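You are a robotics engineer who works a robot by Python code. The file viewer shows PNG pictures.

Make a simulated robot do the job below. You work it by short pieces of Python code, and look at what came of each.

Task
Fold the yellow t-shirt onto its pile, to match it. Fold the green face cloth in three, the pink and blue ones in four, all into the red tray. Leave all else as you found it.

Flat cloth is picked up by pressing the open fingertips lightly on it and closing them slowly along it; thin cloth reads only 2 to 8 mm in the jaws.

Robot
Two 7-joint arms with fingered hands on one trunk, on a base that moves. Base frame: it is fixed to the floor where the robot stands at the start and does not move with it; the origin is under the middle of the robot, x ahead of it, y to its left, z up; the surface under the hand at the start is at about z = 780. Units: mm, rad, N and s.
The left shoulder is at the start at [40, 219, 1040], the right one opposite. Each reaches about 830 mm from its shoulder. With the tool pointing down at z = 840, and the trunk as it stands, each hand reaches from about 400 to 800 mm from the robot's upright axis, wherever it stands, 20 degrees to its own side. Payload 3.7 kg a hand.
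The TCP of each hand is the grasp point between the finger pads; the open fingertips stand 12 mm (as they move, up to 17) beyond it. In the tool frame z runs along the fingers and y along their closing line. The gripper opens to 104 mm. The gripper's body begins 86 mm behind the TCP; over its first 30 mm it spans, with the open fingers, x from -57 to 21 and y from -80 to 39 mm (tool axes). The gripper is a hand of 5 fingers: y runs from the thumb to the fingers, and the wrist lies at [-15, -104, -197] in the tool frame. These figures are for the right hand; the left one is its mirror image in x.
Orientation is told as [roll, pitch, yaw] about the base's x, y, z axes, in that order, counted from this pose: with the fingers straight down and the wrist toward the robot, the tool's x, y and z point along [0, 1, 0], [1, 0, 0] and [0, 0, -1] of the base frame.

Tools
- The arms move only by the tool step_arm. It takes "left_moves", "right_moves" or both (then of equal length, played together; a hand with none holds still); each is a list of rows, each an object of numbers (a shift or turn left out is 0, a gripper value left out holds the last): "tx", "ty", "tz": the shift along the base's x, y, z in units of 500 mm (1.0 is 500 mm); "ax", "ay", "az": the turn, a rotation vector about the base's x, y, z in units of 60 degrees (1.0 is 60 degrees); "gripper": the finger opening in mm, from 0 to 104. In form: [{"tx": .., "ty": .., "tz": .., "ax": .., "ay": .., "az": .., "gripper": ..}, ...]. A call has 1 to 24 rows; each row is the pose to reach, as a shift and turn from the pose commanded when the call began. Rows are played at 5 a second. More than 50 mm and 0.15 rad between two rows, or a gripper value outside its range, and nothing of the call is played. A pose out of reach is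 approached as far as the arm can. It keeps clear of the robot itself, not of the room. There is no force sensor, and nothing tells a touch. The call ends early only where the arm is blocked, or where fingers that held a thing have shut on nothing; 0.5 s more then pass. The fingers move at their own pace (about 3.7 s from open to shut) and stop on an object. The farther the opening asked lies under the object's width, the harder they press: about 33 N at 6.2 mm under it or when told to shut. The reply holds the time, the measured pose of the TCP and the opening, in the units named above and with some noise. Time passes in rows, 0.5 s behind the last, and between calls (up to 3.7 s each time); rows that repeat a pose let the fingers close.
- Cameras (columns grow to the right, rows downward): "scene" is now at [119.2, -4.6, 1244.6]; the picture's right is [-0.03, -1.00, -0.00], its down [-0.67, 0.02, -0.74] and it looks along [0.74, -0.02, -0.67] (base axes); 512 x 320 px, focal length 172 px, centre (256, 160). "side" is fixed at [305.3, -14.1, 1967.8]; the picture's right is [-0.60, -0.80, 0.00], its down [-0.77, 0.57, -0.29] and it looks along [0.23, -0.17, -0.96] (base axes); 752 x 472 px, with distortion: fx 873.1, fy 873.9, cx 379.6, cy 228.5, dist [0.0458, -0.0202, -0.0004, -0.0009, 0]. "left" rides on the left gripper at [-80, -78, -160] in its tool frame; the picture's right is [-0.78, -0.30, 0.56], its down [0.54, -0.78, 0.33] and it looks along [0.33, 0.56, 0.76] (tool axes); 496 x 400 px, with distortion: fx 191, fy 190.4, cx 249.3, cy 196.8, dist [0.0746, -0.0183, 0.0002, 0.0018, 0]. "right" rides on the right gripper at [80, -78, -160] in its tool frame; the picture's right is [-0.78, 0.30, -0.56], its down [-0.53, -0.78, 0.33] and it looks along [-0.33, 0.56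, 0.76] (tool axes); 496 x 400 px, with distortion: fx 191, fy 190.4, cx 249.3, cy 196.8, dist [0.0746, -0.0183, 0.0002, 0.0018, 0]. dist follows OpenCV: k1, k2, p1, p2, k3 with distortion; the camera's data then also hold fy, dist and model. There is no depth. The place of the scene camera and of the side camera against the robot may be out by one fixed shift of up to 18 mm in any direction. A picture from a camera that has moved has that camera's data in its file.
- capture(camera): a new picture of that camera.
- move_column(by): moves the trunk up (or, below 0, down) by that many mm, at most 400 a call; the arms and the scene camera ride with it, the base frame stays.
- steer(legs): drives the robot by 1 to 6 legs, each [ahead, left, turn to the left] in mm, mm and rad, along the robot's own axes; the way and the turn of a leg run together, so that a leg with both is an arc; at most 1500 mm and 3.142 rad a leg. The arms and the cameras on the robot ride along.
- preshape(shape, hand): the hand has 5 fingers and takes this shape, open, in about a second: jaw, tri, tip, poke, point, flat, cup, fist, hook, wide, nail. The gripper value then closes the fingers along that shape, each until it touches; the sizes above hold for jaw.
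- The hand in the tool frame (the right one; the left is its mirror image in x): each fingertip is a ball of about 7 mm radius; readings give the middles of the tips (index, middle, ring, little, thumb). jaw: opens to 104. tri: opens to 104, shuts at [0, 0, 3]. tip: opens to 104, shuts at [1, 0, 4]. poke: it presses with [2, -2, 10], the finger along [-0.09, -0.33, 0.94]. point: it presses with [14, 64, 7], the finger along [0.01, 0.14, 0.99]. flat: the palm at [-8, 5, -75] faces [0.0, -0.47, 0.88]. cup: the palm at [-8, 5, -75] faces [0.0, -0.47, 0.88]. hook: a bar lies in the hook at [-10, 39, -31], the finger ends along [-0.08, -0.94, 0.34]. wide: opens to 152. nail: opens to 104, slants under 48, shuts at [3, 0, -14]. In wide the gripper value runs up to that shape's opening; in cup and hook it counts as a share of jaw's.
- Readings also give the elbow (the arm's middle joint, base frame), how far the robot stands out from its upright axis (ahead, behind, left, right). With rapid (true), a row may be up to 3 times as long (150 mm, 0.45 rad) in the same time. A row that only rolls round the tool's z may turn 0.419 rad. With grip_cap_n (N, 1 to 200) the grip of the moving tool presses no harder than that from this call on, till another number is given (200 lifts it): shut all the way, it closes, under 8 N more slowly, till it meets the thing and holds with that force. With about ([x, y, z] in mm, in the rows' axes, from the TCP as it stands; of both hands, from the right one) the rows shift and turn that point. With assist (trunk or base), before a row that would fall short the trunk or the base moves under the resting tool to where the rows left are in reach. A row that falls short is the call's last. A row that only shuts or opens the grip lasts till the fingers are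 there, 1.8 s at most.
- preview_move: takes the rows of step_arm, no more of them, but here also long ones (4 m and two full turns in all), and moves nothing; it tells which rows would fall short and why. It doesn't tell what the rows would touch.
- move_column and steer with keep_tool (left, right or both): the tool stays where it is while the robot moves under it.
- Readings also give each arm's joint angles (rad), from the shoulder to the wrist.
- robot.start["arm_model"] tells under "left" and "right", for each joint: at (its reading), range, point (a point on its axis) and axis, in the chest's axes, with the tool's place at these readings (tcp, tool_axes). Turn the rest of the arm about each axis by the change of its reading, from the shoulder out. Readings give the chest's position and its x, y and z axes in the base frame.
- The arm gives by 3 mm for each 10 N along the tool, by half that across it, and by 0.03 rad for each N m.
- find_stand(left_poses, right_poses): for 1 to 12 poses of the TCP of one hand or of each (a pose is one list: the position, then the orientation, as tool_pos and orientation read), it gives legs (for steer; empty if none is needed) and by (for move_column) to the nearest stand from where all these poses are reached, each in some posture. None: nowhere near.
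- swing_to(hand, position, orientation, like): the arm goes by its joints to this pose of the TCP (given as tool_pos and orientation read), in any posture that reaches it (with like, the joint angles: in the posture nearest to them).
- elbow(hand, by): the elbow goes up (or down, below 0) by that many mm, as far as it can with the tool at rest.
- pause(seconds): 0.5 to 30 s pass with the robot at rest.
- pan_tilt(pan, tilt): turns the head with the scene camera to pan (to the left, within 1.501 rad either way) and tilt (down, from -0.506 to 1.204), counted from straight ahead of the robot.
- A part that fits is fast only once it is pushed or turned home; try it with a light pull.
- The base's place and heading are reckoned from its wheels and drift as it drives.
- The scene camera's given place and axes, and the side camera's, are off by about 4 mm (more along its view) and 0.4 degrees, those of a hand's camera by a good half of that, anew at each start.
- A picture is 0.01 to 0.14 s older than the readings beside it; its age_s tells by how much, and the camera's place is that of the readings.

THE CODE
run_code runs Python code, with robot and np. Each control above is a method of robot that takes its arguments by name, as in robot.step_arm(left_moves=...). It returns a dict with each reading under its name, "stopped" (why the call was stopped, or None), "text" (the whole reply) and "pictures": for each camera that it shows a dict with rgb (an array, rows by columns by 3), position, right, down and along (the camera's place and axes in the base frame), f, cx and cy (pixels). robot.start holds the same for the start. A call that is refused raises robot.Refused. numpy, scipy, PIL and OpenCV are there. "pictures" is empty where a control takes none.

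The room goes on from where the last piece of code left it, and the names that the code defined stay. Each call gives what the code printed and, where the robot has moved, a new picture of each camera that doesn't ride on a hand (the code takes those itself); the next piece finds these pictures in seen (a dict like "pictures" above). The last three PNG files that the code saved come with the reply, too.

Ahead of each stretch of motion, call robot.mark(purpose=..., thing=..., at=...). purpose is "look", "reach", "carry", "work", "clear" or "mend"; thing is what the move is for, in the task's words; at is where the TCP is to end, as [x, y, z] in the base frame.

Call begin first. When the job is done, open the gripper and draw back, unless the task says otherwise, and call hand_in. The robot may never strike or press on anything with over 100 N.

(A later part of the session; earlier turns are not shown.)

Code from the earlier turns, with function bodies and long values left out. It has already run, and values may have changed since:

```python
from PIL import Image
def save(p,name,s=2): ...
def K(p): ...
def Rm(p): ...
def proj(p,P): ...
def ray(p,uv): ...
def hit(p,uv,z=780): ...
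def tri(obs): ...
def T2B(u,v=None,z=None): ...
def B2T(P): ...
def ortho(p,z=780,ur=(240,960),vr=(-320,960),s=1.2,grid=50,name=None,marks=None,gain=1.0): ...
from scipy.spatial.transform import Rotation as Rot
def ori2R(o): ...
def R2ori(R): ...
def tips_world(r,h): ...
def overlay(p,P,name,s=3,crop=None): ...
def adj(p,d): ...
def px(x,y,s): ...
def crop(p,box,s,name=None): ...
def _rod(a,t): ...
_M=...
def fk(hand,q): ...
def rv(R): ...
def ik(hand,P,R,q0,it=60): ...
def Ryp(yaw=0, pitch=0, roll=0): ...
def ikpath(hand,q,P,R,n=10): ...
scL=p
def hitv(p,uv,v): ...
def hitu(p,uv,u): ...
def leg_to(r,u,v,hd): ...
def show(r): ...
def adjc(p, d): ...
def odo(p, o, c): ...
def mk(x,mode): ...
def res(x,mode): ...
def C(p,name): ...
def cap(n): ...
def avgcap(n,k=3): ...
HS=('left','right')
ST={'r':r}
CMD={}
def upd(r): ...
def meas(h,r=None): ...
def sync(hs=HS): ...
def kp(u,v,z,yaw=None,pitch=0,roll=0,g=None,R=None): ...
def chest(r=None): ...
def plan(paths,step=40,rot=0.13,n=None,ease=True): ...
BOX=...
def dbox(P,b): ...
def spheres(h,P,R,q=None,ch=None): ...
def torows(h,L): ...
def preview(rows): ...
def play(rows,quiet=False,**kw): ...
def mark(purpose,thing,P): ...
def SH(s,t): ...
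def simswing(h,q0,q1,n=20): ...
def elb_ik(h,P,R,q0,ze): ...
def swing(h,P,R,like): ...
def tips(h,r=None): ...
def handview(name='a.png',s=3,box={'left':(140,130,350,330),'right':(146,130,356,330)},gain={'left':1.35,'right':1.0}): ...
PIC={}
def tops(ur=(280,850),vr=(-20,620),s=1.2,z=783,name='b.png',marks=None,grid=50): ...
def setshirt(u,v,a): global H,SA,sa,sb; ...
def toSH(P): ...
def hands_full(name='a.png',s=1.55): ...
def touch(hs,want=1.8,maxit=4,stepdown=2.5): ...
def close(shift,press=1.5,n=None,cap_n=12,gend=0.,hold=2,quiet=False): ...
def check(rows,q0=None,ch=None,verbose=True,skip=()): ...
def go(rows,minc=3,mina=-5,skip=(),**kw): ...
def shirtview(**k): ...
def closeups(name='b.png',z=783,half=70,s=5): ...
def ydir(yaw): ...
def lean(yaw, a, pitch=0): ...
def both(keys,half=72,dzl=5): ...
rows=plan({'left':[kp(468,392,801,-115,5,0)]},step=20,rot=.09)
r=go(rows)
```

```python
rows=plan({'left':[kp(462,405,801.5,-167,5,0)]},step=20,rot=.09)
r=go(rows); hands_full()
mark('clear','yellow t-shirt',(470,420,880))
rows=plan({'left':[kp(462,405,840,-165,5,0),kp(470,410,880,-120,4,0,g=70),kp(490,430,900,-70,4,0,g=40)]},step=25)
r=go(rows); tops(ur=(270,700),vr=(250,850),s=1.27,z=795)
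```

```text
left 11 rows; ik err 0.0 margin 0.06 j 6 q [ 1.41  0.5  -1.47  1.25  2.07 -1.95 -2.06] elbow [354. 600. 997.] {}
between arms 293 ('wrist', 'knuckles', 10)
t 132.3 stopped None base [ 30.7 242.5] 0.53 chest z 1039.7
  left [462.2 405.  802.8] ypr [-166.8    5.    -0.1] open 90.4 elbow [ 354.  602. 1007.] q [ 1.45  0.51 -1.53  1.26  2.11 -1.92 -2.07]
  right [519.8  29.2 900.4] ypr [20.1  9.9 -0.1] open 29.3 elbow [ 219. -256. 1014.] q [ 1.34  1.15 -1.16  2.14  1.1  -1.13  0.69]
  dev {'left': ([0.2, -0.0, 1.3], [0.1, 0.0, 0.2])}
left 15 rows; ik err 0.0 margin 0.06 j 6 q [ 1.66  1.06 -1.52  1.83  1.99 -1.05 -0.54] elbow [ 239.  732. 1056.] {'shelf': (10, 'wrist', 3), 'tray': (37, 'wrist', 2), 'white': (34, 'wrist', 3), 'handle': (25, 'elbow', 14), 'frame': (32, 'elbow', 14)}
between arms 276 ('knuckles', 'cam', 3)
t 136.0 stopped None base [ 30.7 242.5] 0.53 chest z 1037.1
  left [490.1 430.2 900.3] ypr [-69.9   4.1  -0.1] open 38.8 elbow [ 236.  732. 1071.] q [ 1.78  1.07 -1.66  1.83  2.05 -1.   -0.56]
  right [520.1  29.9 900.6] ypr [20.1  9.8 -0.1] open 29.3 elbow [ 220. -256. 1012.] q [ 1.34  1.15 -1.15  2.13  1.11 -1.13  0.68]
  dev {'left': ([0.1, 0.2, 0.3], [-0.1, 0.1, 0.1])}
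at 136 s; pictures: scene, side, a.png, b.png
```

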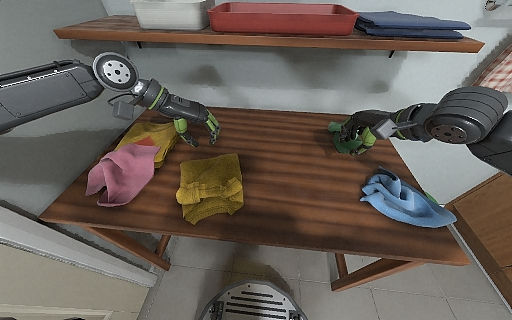

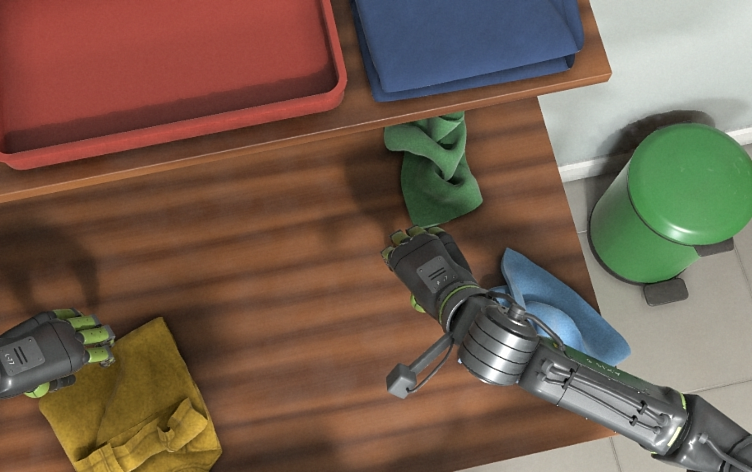

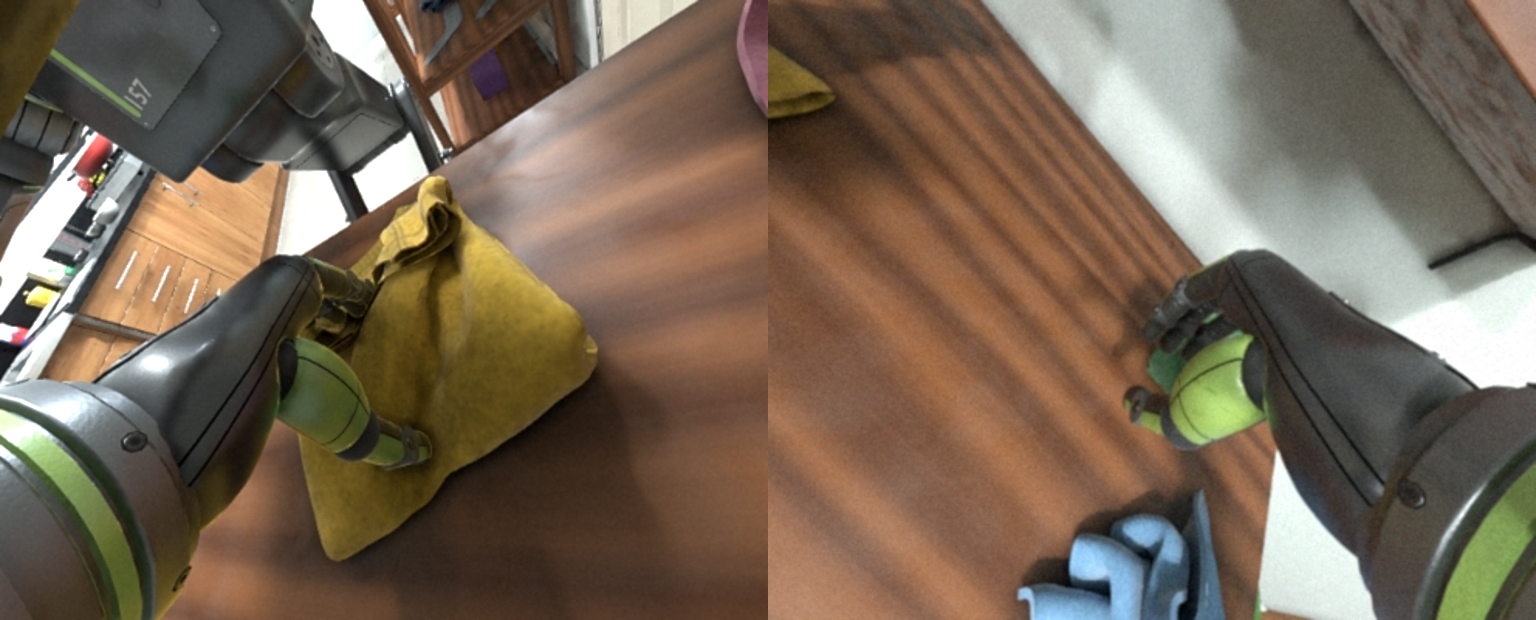

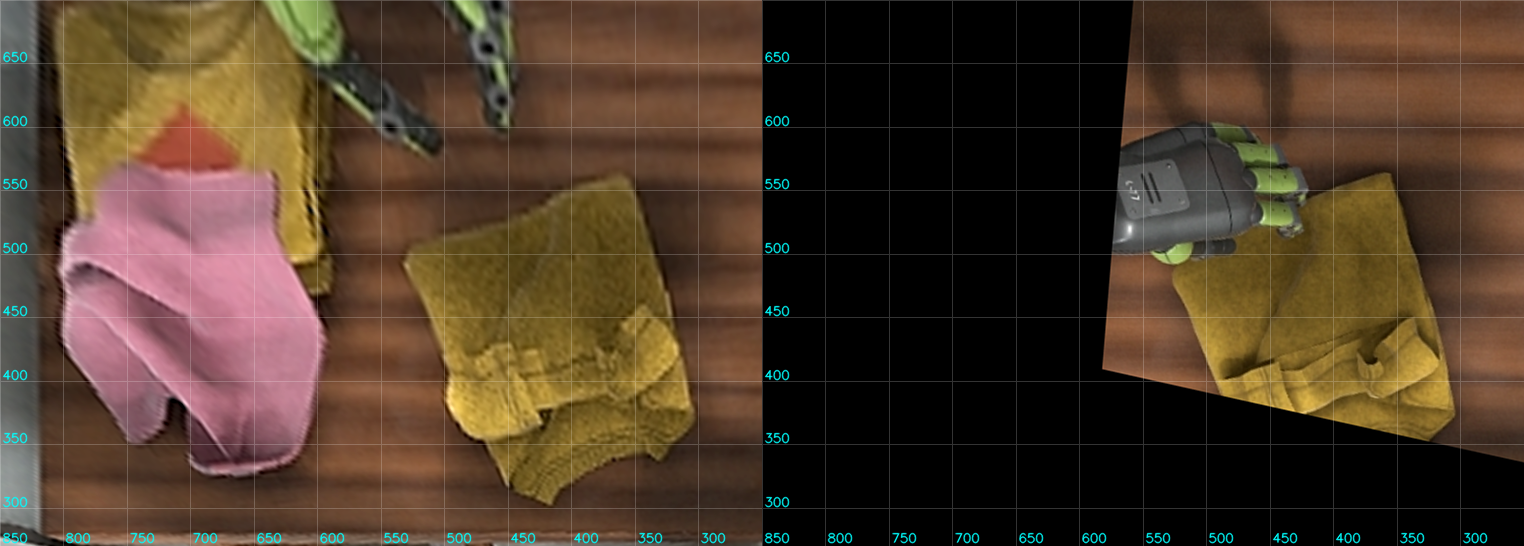

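```python
def chest_at(u,v,hd,cz=1039):
    R=Rot.from_euler('z',hd,degrees=True).as_matrix(); return np.array([u,v,cz])+R@[2.5,-.5,0],R
def clear_q(h,q,ch,skip=()):
    cp,cR=ch; p,R,_,_=fk(h,q); w=(1e9,)
    for c,rr,nm in spheres(h,cR@p+cp,cR@R,q,ch):
        for bn,b in BOX.items():
            if bn not in skip: w=min(w,(round(float(dbox(c,b)-rr)),bn,nm))
    return w
def swivel(h,P,R,ch,q0=None,verbose=True):
    cp,cR=ch; q0=np.array(q0 if q0 is not None else ({'left':[1.1,.6,-1,1.8,1.2,-1.2,0],'right':[1.1,.6,-1,1.8,1.2,-1.2,0]}[h]))
    q,e,er=ikpath(h,q0,cR.T@(np.array(P,float)-cp),cR.T@R,10)
    if e>3 or er>.03:
        if verbose: print('  ',h,P,'unreachable',round(e),round(er,2))
        return []
    out=[]
    for sg in (1,-1):
        qq=q.copy(); prev=None
        for k in range(40):
            p,Rq,pts,axs=fk(h,qq); J=np.vstack([np.cross(axs,p-pts).T/300,axs.T]); n=np.linalg.svd(J)[2][-1]
            n=n*np.sign(n@prev) if prev is not None else n*sg*np.sign(n[2]); prev=n
            mm=np.minimum(qq-_M[h]['lo'],_M[h]['hi']-qq).min()
            out.append((cR@pts[3]+cp,mm,clear_q(h,qq,ch),qq.copy()))
            if mm<.06 and k>2: break
            qq,e,er=ik(h,cR.T@(np.array(P,float)-cp),cR.T@R,qq+n*.12,10)
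            if e>3: break
    good=[o for o in out if o[1]>.08 and o[2][0]>12]
    if verbose:
        good.sort(key=lambda o:o[0][2]); lowg=[o for o in good if o[0][2]<ch[0][2]+20]
        print('  ',h,P,'ok %d/%d'%(len(good),len(out)),[(o[0].round().tolist(),round(o[1],2),o[2][0]) for o in (lowg[:1]+lowg[-1:])] if lowg else max(o[2] for o in out))
    return good
for stand in ((70,290,20,1039),(70,290,20,1120),(60,250,25,1100)):
    ch=chest_at(*stand); print(stand)
    swivel('left',(335,680,815),Ryp(0),ch); swivel('right',(520,612,835),Ryp(90),ch)
    swivel('left',(495,510,800),Ryp(15),ch); swivel('right',(540,370,795),Ryp(60),ch)
    swivel('left',(690,765,1015),Ryp(3,75),ch); swivel('right',(690,625,1015),Ryp(3,75)@Rot.from_euler('z',-45,degrees=True).as_matrix(),ch)
    swivel('left',(470,755,845),Ryp(3,50),ch); swivel('right',(475,615,845),Ryp(3,50)@Rot.from_euler('z',-45,degrees=True).as_matrix(),ch)
PIC['scene']=avgcap('scene',6)
Image.fromarray(np.clip(crop(PIC['scene'],(78,135,168,215),13)*1.2,0,255).astype(np.uint8)).save('a.png')
```

```text
(70, 290, 20, 1039)
   left (335, 680, 815) ok 6/41 [([56.0, 688.0, 776.0], np.float64(0.1), 38), ([-1.0, 760.0, 844.0], np.float64(0.16), 20)]
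   right (520, 612, 835) ok 30/32 [([393.0, 290.0, 896.0], np.float64(0.08), 48), ([477.0, 221.0, 1057.0], np.float64(0.42), 51)]
   left (495, 510, 800) ok 27/40 [([214.0, 648.0, 816.0], np.float64(0.15), 13), ([245.0, 748.0, 1043.0], np.float64(0.5), 16)]
   right (540, 370, 795) ok 24/40 [([437.0, 14.0, 868.0], np.float64(0.52), 20), ([480.0, -14.0, 1055.0], np.float64(0.52), 43)]
   left (690, 765, 1015) ok 0/67 (7, 'leftwall', 'wrist')
   right (690, 625, 1015) ok 0/29 (7, 'shelf', 'knuckles')
   left (470, 755, 845) ok 0/68 (1, 'frame', 'wrist')
   right (475, 615, 845) ok 14/25 [([401.0, 255.0, 868.0], np.float64(0.23), 20), ([431.0, 298.0, 1051.0], np.float64(0.13), 52)]
(70, 290, 20, 1120)
   left (335, 680, 815) ok 14/48 [([80.0, 548.0, 808.0], np.float64(0.13), 38), ([-44.0, 747.0, 921.0], np.float64(0.23), 13)]
   right (520, 612, 835) ok 30/34 [([375.0, 279.0, 942.0], np.float64(0.1), 51), ([468.0, 240.0, 1132.0], np.float64(0.35), 51)]
   left (495, 510, 800) ok 31/39 [([152.0, 503.0, 825.0], np.float64(0.27), 48), ([268.0, 726.0, 1135.0], np.float64(0.47), 38)]
   right (540, 370, 795) ok 28/42 [([368.0, 41.0, 868.0], np.float64(0.59), 20), ([490.0, 14.0, 1132.0], np.float64(0.45), 43)]
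   left (690, 765, 1015) ok 0/62 (7, 'leftwall', 'wrist')
   right (690, 625, 1015) ok 0/29 (7, 'shelf', 'knuckles')
   left (470, 755, 845) ok 0/72 (1, 'frame', 'wrist')
   right (475, 615, 845) ok 18/24 [([307.0, 234.0, 861.0], np.float64(0.19), 13), ([420.0, 306.0, 1073.0], np.float64(0.09), 52)]
(60, 250, 25, 1100)
   left (335, 680, 815) ok 14/44 [([90.0, 544.0, 804.0], np.float64(0.09), 38), ([-48.0, 728.0, 927.0], np.float64(0.39), 19)]
   right (520, 612, 835) ok 30/33 [([381.0, 272.0, 948.0], np.float64(0.1), 51), ([460.0, 236.0, 1116.0], np.float64(0.34), 51)]
   left (495, 510, 800) ok 32/38 [([156.0, 477.0, 821.0], np.float64(0.25), 48), ([218.0, 702.0, 1117.0], np.float64(0.54), 48)]
   right (540, 370, 795) ok 27/41 [([400.0, 26.0, 867.0], np.float64(0.58), 19), ([500.0, 3.0, 1111.0], np.float64(0.53), 43)]
   left (690, 765, 1015) ok 0/41 (7, 'leftwall', 'wrist')
   right (690, 625, 1015) ok 0/28 (7, 'shelf', 'knuckles')
   left (470, 755, 845) ok 0/71 (2, 'frame', 'wrist')
   right (475, 615, 845) ok 18/23 [([320.0, 235.0, 863.0], np.float64(0.16), 15), ([408.0, 299.0, 1074.0], np.float64(0.08), 52)]
at 136 s; pictures: a.png
```

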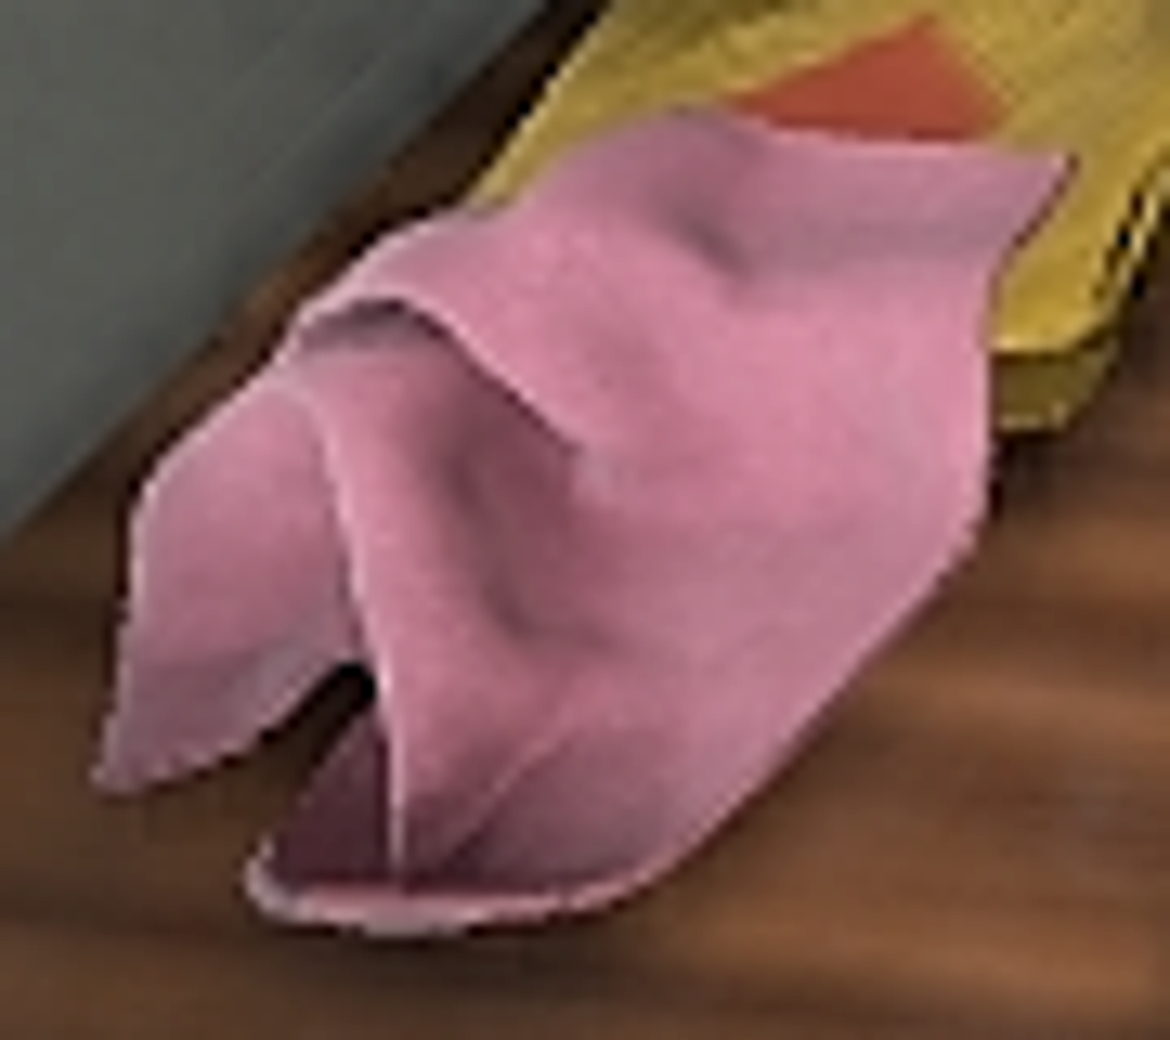

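```python
def elbow_path(h,zt,q=None,ch=None):
    ch=ch or chest(); cp,cR=ch; q=np.array(q if q is not None else ST['r'][h+'_joint angles']); P,R,_,_=fk(h,q); out=[]
    for k in range(60):
        p,Rq,pts,axs=fk(h,q); e=cR@pts[3]+cp; out.append((e.round().tolist(),round(float(np.minimum(q-_M[h]['lo'],_M[h]['hi']-q).min()),2),clear_q(h,q,ch)))
        if abs(e[2]-zt)<10: break
        J=np.vstack([np.cross(axs,p-pts).T/300,axs.T]); n=np.linalg.svd(J)[2][-1]
        dz=fk(h,q+n*.01)[2][3][2]-pts[3][2]; n=n*np.sign(dz)*np.sign(zt-e[2])
        q,e_,er=ik(h,P,R,q+n*.08,10)
        if e_>3: break
    return q,out
q,out=elbow_path('left',830)
for o in out[::2]: print(o)
print(q)
for f in np.linspace(0,1,5):
    ch=chest_at(30+40*f,242+48*f,20*f,1039+60); print(f,clear_q('left',q,ch),clear_q('right',np.array(ST['r']['right_joint angles']),ch))
```

```text
([236.0, 733.0, 1070.0], 0.69, (26, 'handle', 'elbow'))
([237.0, 734.0, 1057.0], 0.69, (23, 'handle', 'elbow'))
([239.0, 733.0, 1044.0], 0.69, (21, 'handle', 'elbow'))
([241.0, 732.0, 1031.0], 0.69, (23, 'handle', 'elbow'))
([244.0, 730.0, 1018.0], 0.69, (26, 'handle', 'elbow'))
([246.0, 727.0, 1004.0], 0.69, (30, 'handle', 'elbow'))
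([249.0, 722.0, 989.0], 0.69, (36, 'handle', 'elbow'))
([252.0, 717.0, 974.0], 0.67, (45, 'handle', 'elbow'))
([256.0, 709.0, 958.0], 0.61, (55, 'frame', 'elbow'))
([260.0, 700.0, 941.0], 0.54, (64, 'frame', 'elbow'))
([265.0, 688.0, 925.0], 0.46, (76, 'frame', 'elbow'))
([270.0, 675.0, 908.0], 0.38, (61, 'table', 'elbow'))
([276.0, 658.0, 892.0], 0.3, (45, 'table', 'elbow'))
([282.0, 640.0, 878.0], 0.21, (30, 'table', 'elbow'))
([288.0, 619.0, 866.0], 0.13, (18, 'table', 'elbow'))
([294.0, 598.0, 855.0], 0.04, (7, 'table', 'elbow'))
([294.0, 595.0, 854.0], 0.03, (6, 'table', 'elbow'))
([294.0, 595.0, 854.0], 0.03, (6, 'table', 'elbow'))
([294.0, 595.0, 854.0], 0.03, (6, 'table', 'elbow'))
([294.0, 595.0, 854.0], 0.03, (6, 'table', 'elbow'))
([294.0, 595.0, 854.0], 0.03, (6, 'table', 'elbow'))
([294.0, 595.0, 854.0], 0.03, (6, 'table', 'elbow'))
([294.0, 595.0, 854.0], 0.03, (6, 'table', 'elbow'))
([294.0, 595.0, 854.0], 0.03, (6, 'table', 'elbow'))
([294.0, 595.0, 854.0], 0.03, (6, 'table', 'elbow'))
([294.0, 595.0, 854.0], 0.03, (6, 'table', 'elbow'))
([294.0, 595.0, 854.0], 0.03, (6, 'table', 'elbow'))
([294.0, 595.0, 854.0], 0.03, (6, 'table', 'elbow'))
([294.0, 595.0, 854.0], 0.03, (6, 'table', 'elbow'))
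([294.0, 595.0, 854.0], 0.03, (6, 'table', 'elbow'))
[ 0.82  0.43 -0.1   1.83  1.28 -1.98 -0.48]
0.0 (68, 'table', 'elbow') (93, 'shelf', 'knuckles')
0.25 (69, 'table', 'elbow') (68, 'shelf', 'knuckles')
0.5 (73, 'table', 'elbow') (49, 'shelf', 'knuckles')
0.75 (78, 'handle', 'elbow') (36, 'shelf', 'knuckles')
1.0 (47, 'handle', 'forearm') (27, 'shelf', 'knuckles')
at 136 s; pictures: none, as the robot has not moved
```

```python
def steer_to(u,v,hd,keep=None):
    r0=ST['r']; lg=leg_to(r0,u,v,hd)
    r=upd(robot.steer(legs=[lg],**({'keep_tool':keep} if keep else {}))); sync(); show(r)
    if r['stopped']: print(r['text'][-400:])
    return r
def column(by,keep=None):
    r=upd(robot.move_column(by=float(by),**({'keep_tool':keep} if keep else {}))); sync(); show(r); return r
mark('reach','pink face cloth',(340,680,830))
r=upd(robot.elbow(hand='left',by=-185)); show(r)
q=np.array(r['left_joint angles']); qr=np.array(r['right_joint angles'])
cs=[(clear_q('left',q,chest_at(30+35*f,242+48*f,20*f,1099)),clear_q('right',qr,chest_at(30+35*f,242+48*f,20*f,1099))) for f in np.linspace(0,1,6)]; print(cs[-1],min(cs))
if min(min(a[0],b[0]) for a,b in cs)>10:
    column(60); r=steer_to(65,290,20)
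    hands_full(); tops(ur=(270,760),vr=(250,850),s=1.27,z=800)
```

```text
t 138.4 stopped None base [ 30.7 242.5] 0.65 chest z 1038.2
  left [489.6 430.2 900.3] ypr [-69.8   4.1  -0. ] open 38.8 elbow [276. 652. 889.] q [ 0.87  0.65 -0.32  1.83  1.46 -1.73 -0.42]
  right [519.8  29.6 900.7] ypr [20.1  9.9 -0.1] open 29.3 elbow [ 220. -256. 1011.] q [ 1.32  1.14 -1.13  2.14  1.1  -1.14  0.68]
((-6, 'handle', 'elbow'), (30, 'shelf', 'knuckles')) ((-6, 'handle', 'elbow'), (30, 'shelf', 'knuckles'))
at 138 s; pictures: scene, side
```

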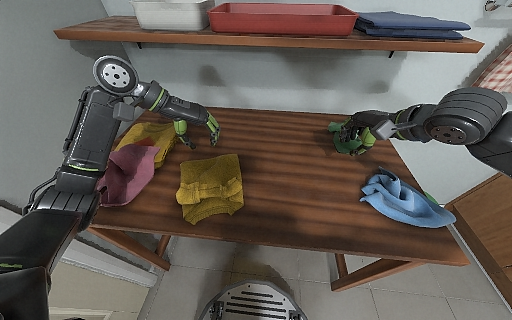

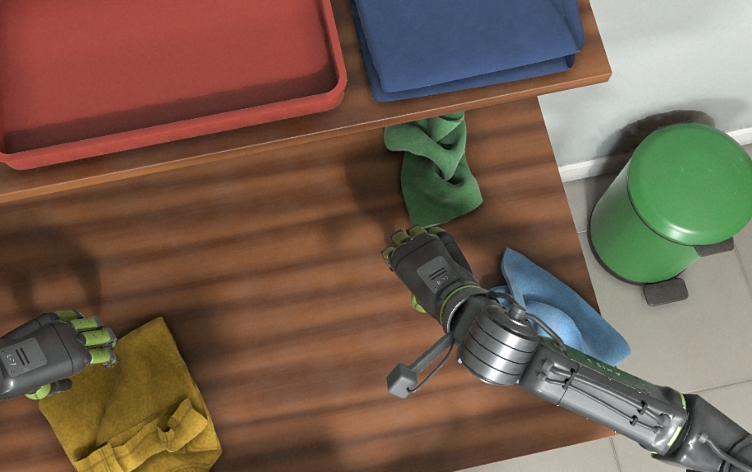

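```python
def simbase(h,stands,q=None,P=None,R=None):
    q=np.array(q if q is not None else ST['r'][h+'_joint angles']); P=CMD[h][0] if P is None else P; R=CMD[h][1] if R is None else R; out=[]
    for a,b in zip(stands,stands[1:]):
        for f in np.linspace(0,1,6)[1:]:
            ch=chest_at(*(np.array(a)+(np.array(b)-np.array(a))*f)); q,e,er=ik(h,ch[1].T@(P-ch[0]),ch[1].T@R,q)
            out.append((clear_q(h,q,ch),(ch[1]@fk(h,q)[2][3]+ch[0]).round().tolist(),round(float(np.minimum(q-_M[h]['lo'],_M[h]['hi']-q).min()),2),round(e)))
    return q,out
q,out=simbase('left',[(30,242,.5,1039),(30,242,.5,1099),(65,290,20,1099)])
for o in out[::2]+out[-1:]: print(o)
ch=chest_at(65,290,20,1099)
f=plan({'left':[kp(420,580,900,-40,0,0),kp(340,680,850,0,0,0),kp(335,680,815,0,0,0)]}); check(f,q0={'left':q},ch=ch);
```

```text
((47, 'table', 'elbow'), [272.0, 651.0, 894.0], 0.29, 0)
((61, 'table', 'elbow'), [261.0, 653.0, 907.0], 0.33, 0)
((77, 'table', 'elbow'), [250.0, 653.0, 920.0], 0.38, 0)
((75, 'table', 'elbow'), [252.0, 655.0, 918.0], 0.37, 0)
((77, 'table', 'elbow'), [251.0, 656.0, 921.0], 0.38, 0)
((80, 'table', 'elbow'), [249.0, 657.0, 923.0], 0.38, 0)
left 11 rows; ik err 0.0 margin 0.2 j 4 q [ 0.01  0.88 -0.01  2.3   0.86 -1.38  0.24] elbow [-34. 748. 897.] {'leftwall': (9, 'elbow', 7), 'handle': (-12, 'forearm', 7)}
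between arms 309 ('knuckles', 'forearm', 0)
at 138 s; pictures: none, as the robot has not moved
```

```python
qr=np.array(ST['r']['right_joint angles'])
print([clear_q('right',qr,chest_at(30+45*f,242+23*f,23*f,1089)) for f in (.5,1)])
print(simbase('left',[(30,242,.5,1039),(30,242,.5,1089),(75,265,23,1089)])[1][-1])
```

```text
[(53, 'shelf', 'knuckles'), (27, 'shelf', 'palm')]
((78, 'table', 'elbow'), [244.0, 643.0, 920.0], 0.35, 0)
at 138 s; pictures: none, as the robot has not moved
```

```python
column(50,'both'); r=steer_to(75,265,23,'left')
rows=plan({'left':[kp(440,520,905,-35,4,0),kp(385,590,900,-5,4,0,g=30)],'right':[kp(560,340,930,60,6,0),kp(540,400,920,80,0,0,g=26)]},step=35)
check(rows)
```

```text
t 139.9 stopped None base [ 30.7 242.5] 0.53 chest z 1089.6
  left [490.  429.9 898.9] ypr [-69.9   4.1  -0.1] open 38.8 elbow [252. 654. 914.] q [ 0.73  0.66 -0.32  1.84  1.4  -1.65 -0.51]
  right [519.5  29.7 899.5] ypr [20.1  9.9 -0.1] open 29.3 elbow [ 212. -258. 1048.] q [ 1.22  1.16 -1.21  2.15  0.96 -1.02  0.73]
t 143.8 stopped None base [ 72.5 269.8] 22.65 chest z 1089.5
  left [492.1 428.1 899.7] ypr [-70.1   4.3  -0.2] open 38.8 elbow [245. 644. 920.] q [ 0.94  0.24 -0.65  1.67  1.33 -1.65 -0.56]
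  right [610.  252.  900.2] ypr [42.3  9.9  0. ] open 29.3 elbow [ 433. -130. 1048.] q [ 1.22  1.16 -1.21  2.15  0.96 -1.02  0.73]
left 9 rows; ik err 0.0 margin 0.16 j 4 q [ 0.55  0.73 -0.3   2.35  0.91 -1.68  0.39] elbow [ 82. 729. 894.] {}
right 9 rows; ik err 0.0 margin 0.37 j 4 q [ 1.4   0.67 -1.26  1.84  1.4  -1.16  0.15] elbow [ 506.   10. 1051.] {'shelf': (31, 'wrist', 8)}
between arms 135 ('knuckles', 'knuckles', 0)
at 144 s; pictures: scene, side
```

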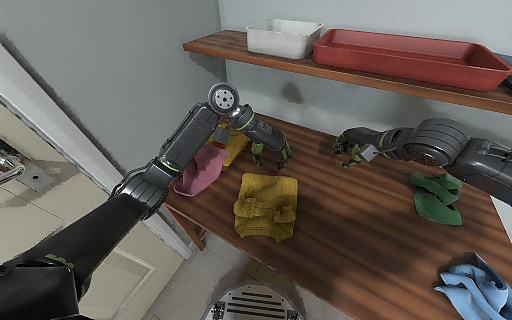

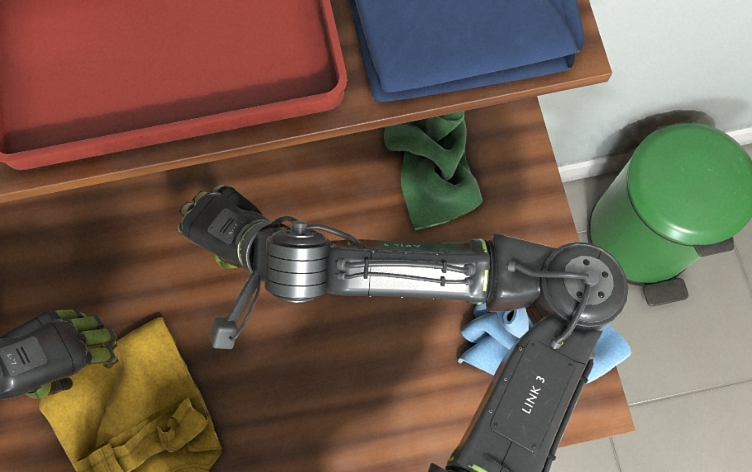

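```python
S2=avgcap('scene',3)
r=go(rows)
for h in HS: PIC[h]=avgcap(h,3)
a=np.clip(crop(PIC['left'],(130,120,400,400),2.8)*1.5,0,255).astype(np.uint8); b=crop(PIC['right'],(100,0,370,280),2.8); Image.fromarray(np.hstack([a,b])).save('a.png')
PIC['scene']=avgcap('scene',3)
Image.fromarray(np.clip(crop(S2,(0,100,260,260),6)*1.2,0,255).astype(np.uint8)).save('b.png')
```

```text
left 9 rows; ik err 0.0 margin 0.16 j 4 q [ 0.55  0.73 -0.3   2.35  0.91 -1.68  0.39] elbow [ 82. 729. 894.] {}
right 9 rows; ik err 0.0 margin 0.37 j 4 q [ 1.4   0.67 -1.26  1.84  1.4  -1.16  0.15] elbow [ 506.   10. 1051.] {'shelf': (31, 'wrist', 8)}
between arms 135 ('knuckles', 'knuckles', 0)
t 146.7 stopped None base [ 72.5 269.8] 22.65 chest z 1089.4
  left [384.1 590.6 900. ] ypr [-4.9  4.3  0. ] open 28.5 elbow [ 79. 727. 893.] q [ 0.54  0.73 -0.29  2.36  0.91 -1.68  0.39]
  right [539.6 400.5 919.5] ypr [80.  -0.2  0. ] open 26.6 elbow [ 505.   10. 1052.] q [ 1.4   0.67 -1.26  1.84  1.4  -1.17  0.15]
  dev {'left': ([-0.9, 0.6, 0.0], [-0.0, -0.3, 0.1]), 'right': ([-0.4, 0.5, -0.5], [-0.2, 0.0, 0.0])}
at 147 s; pictures: scene, side, a.png, b.png
```

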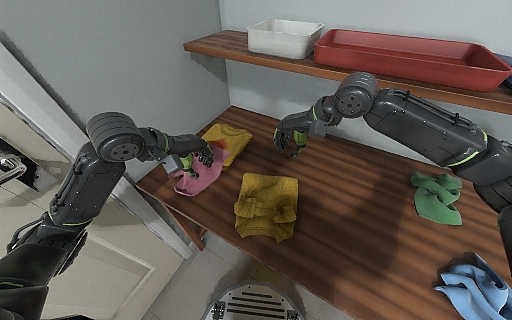

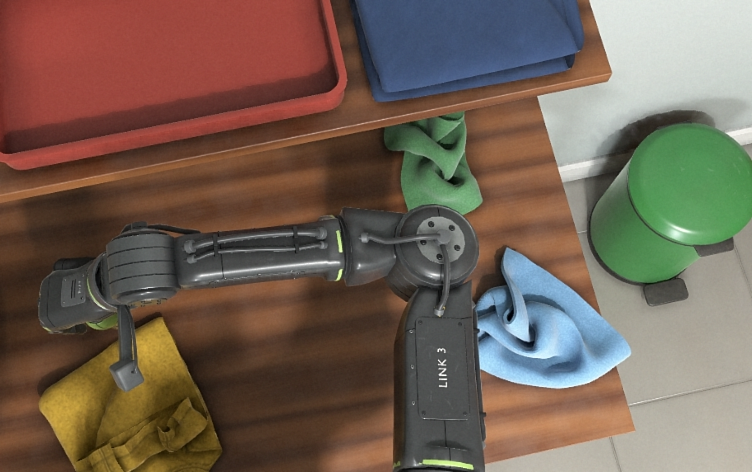

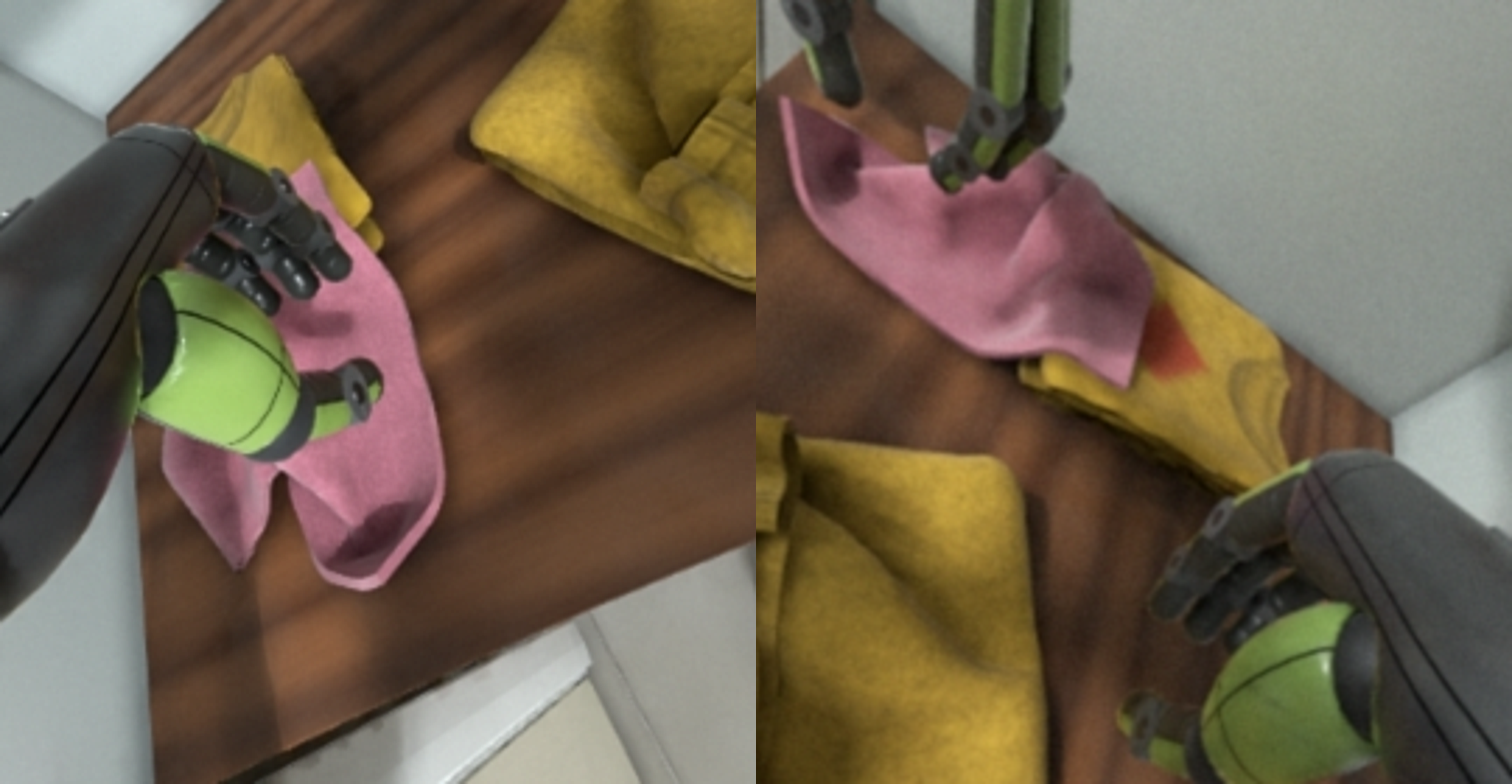

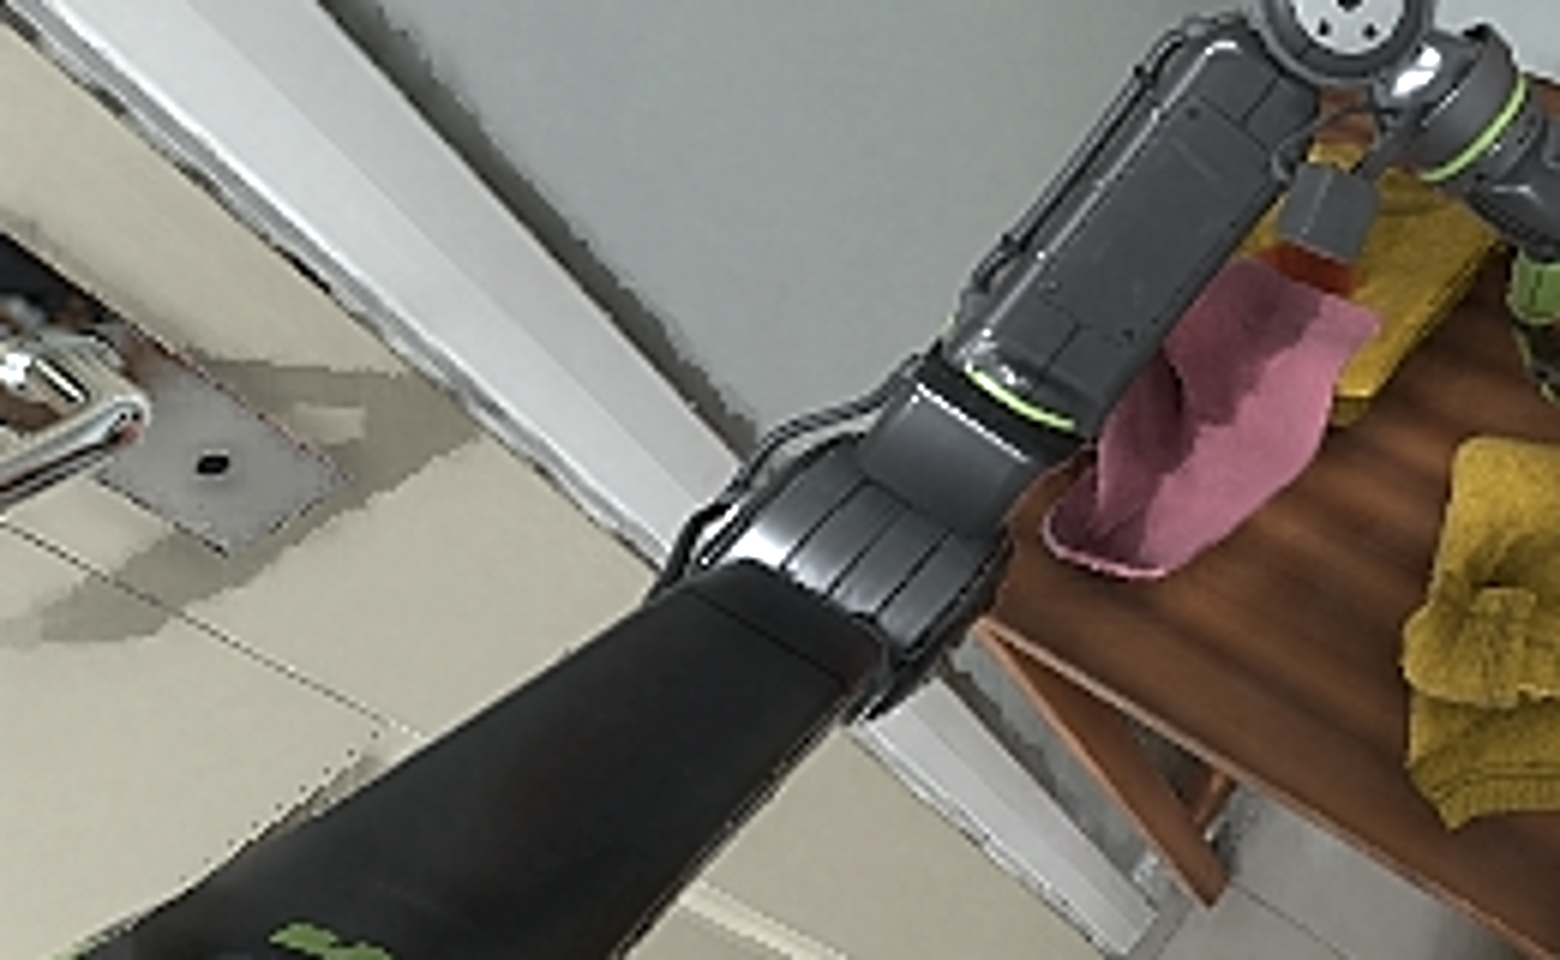

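```python
def L_(x,y,o=(130,120),s=2.8): return np.array([o[0]+x/s-.5,o[1]+y/s-.5])
def R_(x,y,o=(100,0),s=2.8,x0=756): return np.array([o[0]+(x-x0)/s-.5,o[1]+y/s-.5])
def T3(*obs):
    X,e=tri(list(obs)); return B2T(X).round(1),e
pl,pr=PIC['left'],PIC['right']
print('A',T3((pl,L_(311,160)),(pr,R_(1130,388)),(S2,px(1382,322,6)+[0,100])))
print('B',T3((pl,L_(383,586)),(pr,R_(782,97))))
print('C',T3((pl,L_(238,572)),(pr,R_(926,127))))
print('handle elbow',T3((S2,px(140,410,6)+[0,100]),(C(scL,'scene'),np.array([285+700/12-.5,15+460/12-.5]))))
def edge3(p1,uv1,p2,poly2):
    """3D points of a curve from pixels in view 1 and a polyline in view 2"""
    poly2=np.array(poly2,float); d=np.r_[0,np.cumsum(np.linalg.norm(np.diff(poly2,axis=0),axis=1))]; t=np.linspace(0,d[-1],200)
    Q=np.c_[np.interp(t,d,poly2[:,0]),np.interp(t,d,poly2[:,1])]; out=[]
    for uv in uv1:
        c=[tri([(p1,uv),(p2,q)]) for q in Q]; c=[x for x in c if 770<x[0][2]<900]; X,e=min(c,key=lambda x:x[1][0]); out.append(B2T(X))
    return np.array(out)
E=edge3(pl,[L_(*a) for a in ((311,160),(335,215),(385,270),(415,330),(432,400),(443,470),(438,510),(415,545),(383,586))],pr,[R_(*a) for a in ((1130,388),(1065,352),(1040,354),(985,355),(935,325),(880,280),(825,235),(800,200),(788,150),(782,97))])
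print(E.round(0),np.linalg.norm(np.diff(E,axis=0),axis=1).sum())
```

```text
A (array([529.4, 600.1, 830.8]), [2.2, 1.2, 3.2])
B (array([317.5, 648.5, 825.9]), [1.5, 1.5])
C (array([358.1, 750.8, 790.9]), [1.6, 1.6])
handle elbow (array([ 157.2,  803. , 1018.2]), [2.7, 2.7])
[[531. 599. 832.]
 [490. 603. 824.]
 [456. 599. 798.]
 [421. 604. 784.]
 [383. 612. 784.]
 [339. 599. 844.]
 [333. 618. 821.]
 [325. 630. 827.]
 [317. 649. 826.]] 302.9309563918747
at 147 s; pictures: none, as the robot has not moved
```

```python
BOX['handle']=((25,790,1005),(168,860,1030))
rows=plan({'left':[kp(345,630,875,-3,6,0,g=24),kp(322,648,848,0,8,0)],'right':[kp(528,510,895,86,8,0,g=26),kp(520,585,862,88,12,0)]},step=[35,25])
c=check(rows)
```

```text
left 7 rows; ik err 0.0 margin 0.07 j 4 q [-0.07  0.87  0.14  2.44  0.91 -1.35  0.23] elbow [-60. 712. 886.] {}
right 7 rows; ik err 0.0 margin 0.62 j 2 q [ 1.27  0.21 -1.31  1.39  1.27 -0.84 -0.03] elbow [ 494.  152. 1002.] {'shelf': (33, 'wrist', 0)}
between arms 145 ('knuckles', 'knuckles', 6)
at 147 s; pictures: none, as the robot has not moved
```

```python
rows=plan({'left':[kp(348,632,872,-8,2,0,g=24),kp(322,648,846,-8,0,0)],'right':[kp(528,510,895,86,8,0,g=26),kp(520,585,862,88,12,0)]},step=[35,25])
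r=go(rows)
for h in HS: PIC[h]=avgcap(h,3)
pl2,pr2=PIC['left'],PIC['right']
a=np.clip(crop(pl2,(190,150,350,320),4.6)*1.5,0,255).astype(np.uint8); b=crop(pr2,(150,140,310,310),4.6); Image.fromarray(np.hstack([a,b])).save('a.png')
hands_full('b.png')
```

```text
left 7 rows; ik err 0.2 margin 0.16 j 4 q [ 0.12  0.92  0.01  2.34  1.07 -1.46  0.14] elbow [-30. 735. 902.] {'handle': (27, 'forearm', 5)}
right 7 rows; ik err 0.0 margin 0.62 j 2 q [ 1.27  0.21 -1.31  1.39  1.27 -0.84 -0.03] elbow [ 494.  152. 1002.] {'shelf': (33, 'wrist', 0)}
between arms 133 ('knuckles', 'knuckles', 6)
t 149.2 stopped None base [ 72.5 269.8] 22.65 chest z 1089.3
  left [321.2 648.6 845.6] ypr [-7.9  0.1  0.1] open 22.8 elbow [-32. 734. 904.] q [ 0.1   0.93  0.02  2.35  1.07 -1.46  0.14]
  right [519.6 585.8 861.5] ypr [87.9 11.9 -0.3] open 26.6 elbow [ 494.  151. 1002.] q [ 1.27  0.21 -1.31  1.4   1.25 -0.85 -0.02]
  dev {'left': ([-0.8, 0.6, -0.4], [0.1, -0.1, 0.1]), 'right': ([-0.4, 0.8, -0.5], [-0.1, -0.3, -0.1])}
at 149 s; pictures: scene, side, a.png, b.png
```

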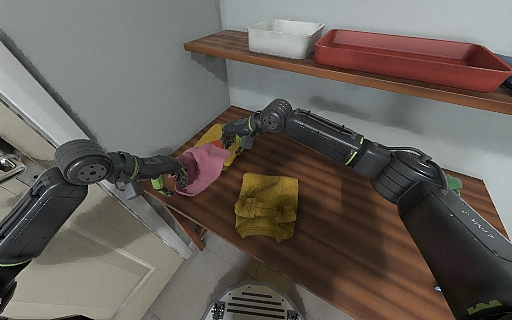

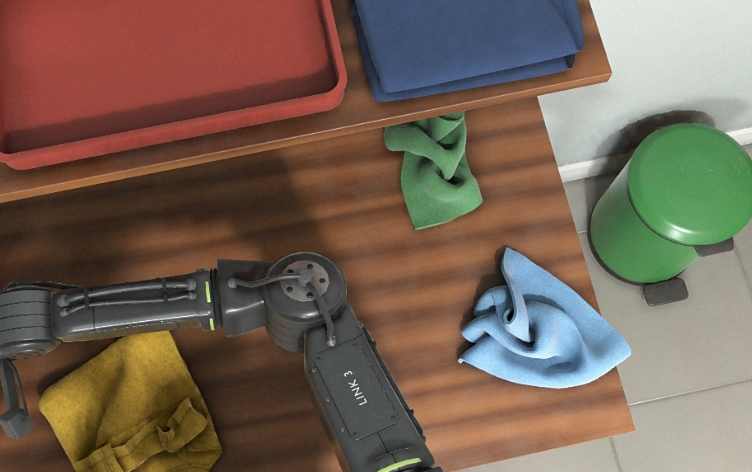

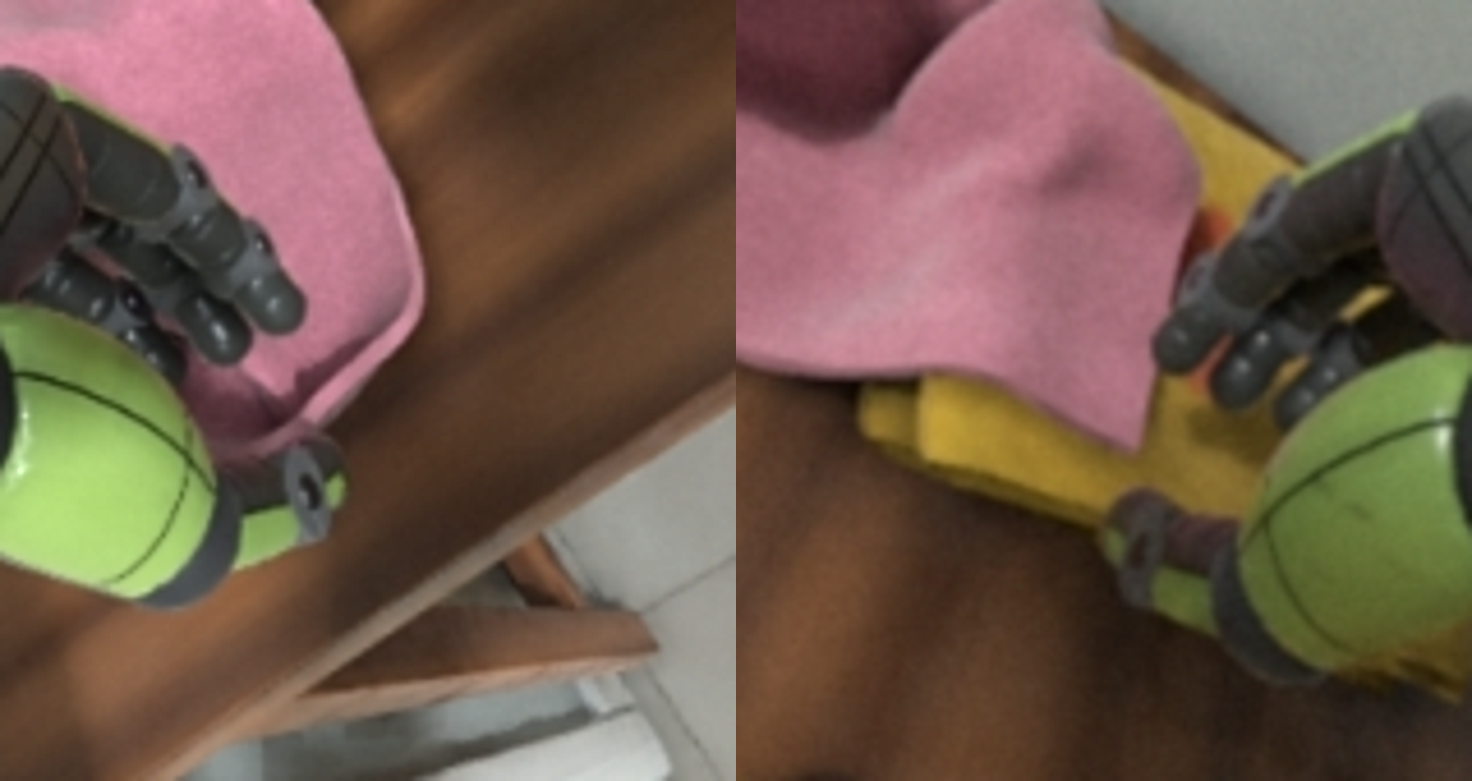

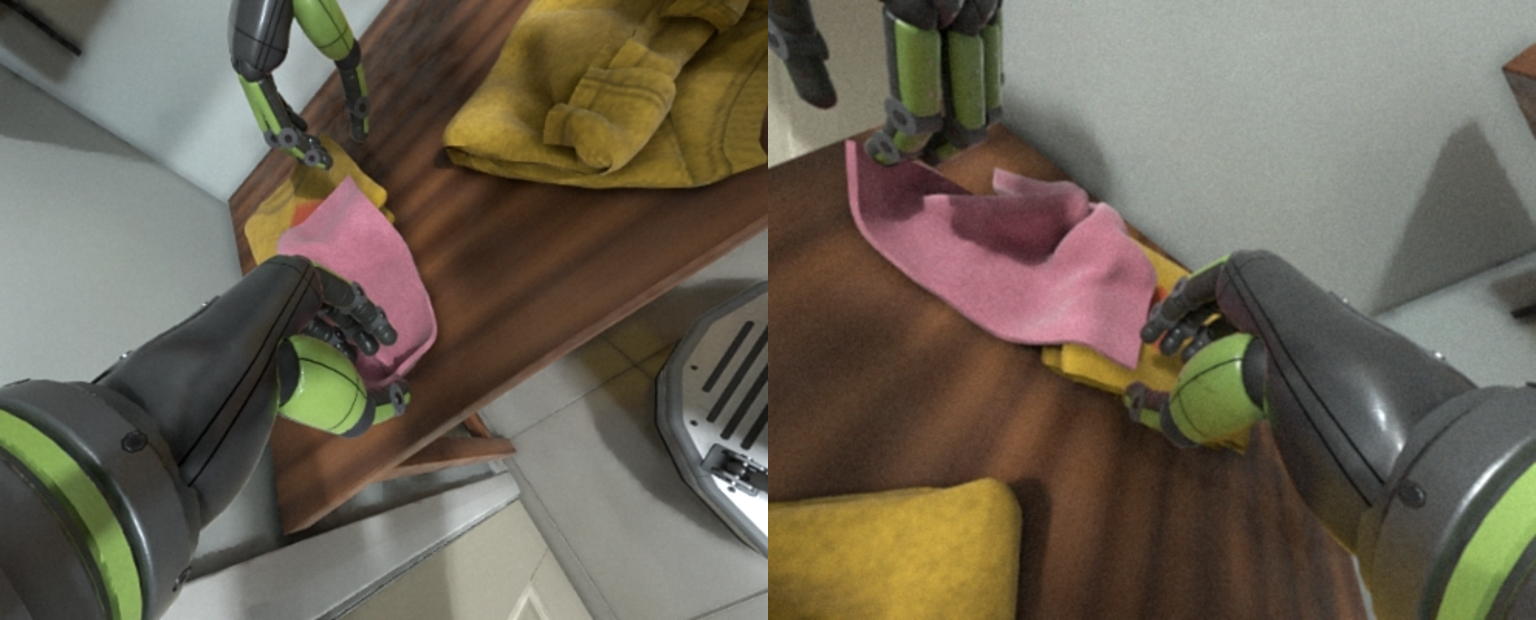

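```python
R2=lambda x,y:R_(x,y,(150,140),4.6,736); L2=lambda x,y:L_(x,y,(190,150),4.6)
F=lambda x,y:px(x if x<768 else x-768,y,1.55)
print('A by right hand',T3((pr,R_(1130,388)),(pr2,R2(1138,453))),'with left',T3((pl2,F(349,176)),(pr2,R2(1138,453)),(pl,L_(311,160))))
print('pile near right top',T3((pl2,F(386,194)),(pr2,R2(921,458))),T3((pl,L_(372,207)),(pr2,R2(921,458))))
print('B',T3((pr2,F(849,141)),(pl,L_(383,586))),T3((pr2,F(849,141)),(pl2,L2(303,425))))
print('edge on pile',B2T(hit(pr2,[R2(1050,412),R2(980,376),R2(920,375)],828)))
for z in (818,824,830): print(z,B2T(hit(pr2,[R2(1138,453),R2(921,458),R2(1100,510)],z)).round(0).tolist())
```

```text
A by right hand (array([530.6, 601.9, 827.6]), [1.3, 1.3]) with left (array([528.2, 599.1, 832.5]), [0.8, 1.7, 1.7])
pile near right top (array([482.1, 581.6, 817.3]), [1.8, 1.8]) (array([482. , 581.7, 817. ]), [1.6, 1.6])
B (array([317.6, 646.8, 828.9]), [1.2, 1.2]) (array([316.8, 651.4, 827.6]), [3.8, 3.8])
edge on pile [[502.95 599.   828.  ]
 [483.64 598.67 828.  ]
 [470.95 591.6  828.  ]]
818 [[535.0, 608.0, 818.0], [481.0, 579.0, 818.0], [528.0, 588.0, 818.0]]
824 [[531.0, 603.0, 824.0], [479.0, 576.0, 824.0], [524.0, 584.0, 824.0]]
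830 [[528.0, 599.0, 830.0], [478.0, 573.0, 830.0], [521.0, 581.0, 830.0]]
at 149 s; pictures: none, as the robot has not moved
```

```python
rows=plan({'left':[kp(320,649,834),kp(320,649,820)],'right':[kp(514,602,845,88,7,0,g=24),kp(514,603,832)]},step=[16,7])
r=go(rows); print(B2T(tips_world(r,'right')).round(1),B2T(tips_world(r,'left')).round(1)); handview(s=3.6)
```

```text
left 4 rows; ik err 0.1 margin 0.17 j 4 q [ 0.03  0.9   0.01  2.33  1.01 -1.4   0.1 ] elbow [-43. 727. 893.] {'handle': (30, 'forearm', 0)}
right 4 rows; ik err 0.1 margin 0.51 j 2 q [ 1.27  0.11 -1.35  1.26  1.27 -0.88 -0.05] elbow [ 484.  185. 1000.] {}
between arms 122 ('knuckles', 'knuckles', 2)
t 150.5 stopped None base [ 72.5 269.8] 22.65 chest z 1089.6
  left [319.2 649.8 820.3] ypr [-8.   0.2  0.1] open 22.8 elbow [-45. 722. 893.] q [ 0.02  0.9   0.03  2.33  1.01 -1.4   0.09]
  right [513.5 603.7 832.7] ypr [87.9  7.  -0.2] open 23.6 elbow [ 484.  184. 1000.] q [ 1.27  0.1  -1.35  1.26  1.25 -0.88 -0.04]
  dev {'left': ([-0.8, 0.8, 0.3], [0.1, -0.2, -0.0]), 'right': ([-0.5, 0.7, 0.7], [-0.0, -0.2, -0.1])}
[[508.2 623.8 830.9]
 [526.1 623.2 831.4]
 [542.8 622.5 835.7]
 [557.1 622.6 847.3]
 [513.1 583.7 827.2]] [[336.9 640.7 816.6]
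 [339.6 658.2 816.5]
 [343.2 674.9 820. ]
 [347.3 689.3 832. ]
 [299.8 652.  817.2]]
at 150 s; pictures: scene, side, a.png
```

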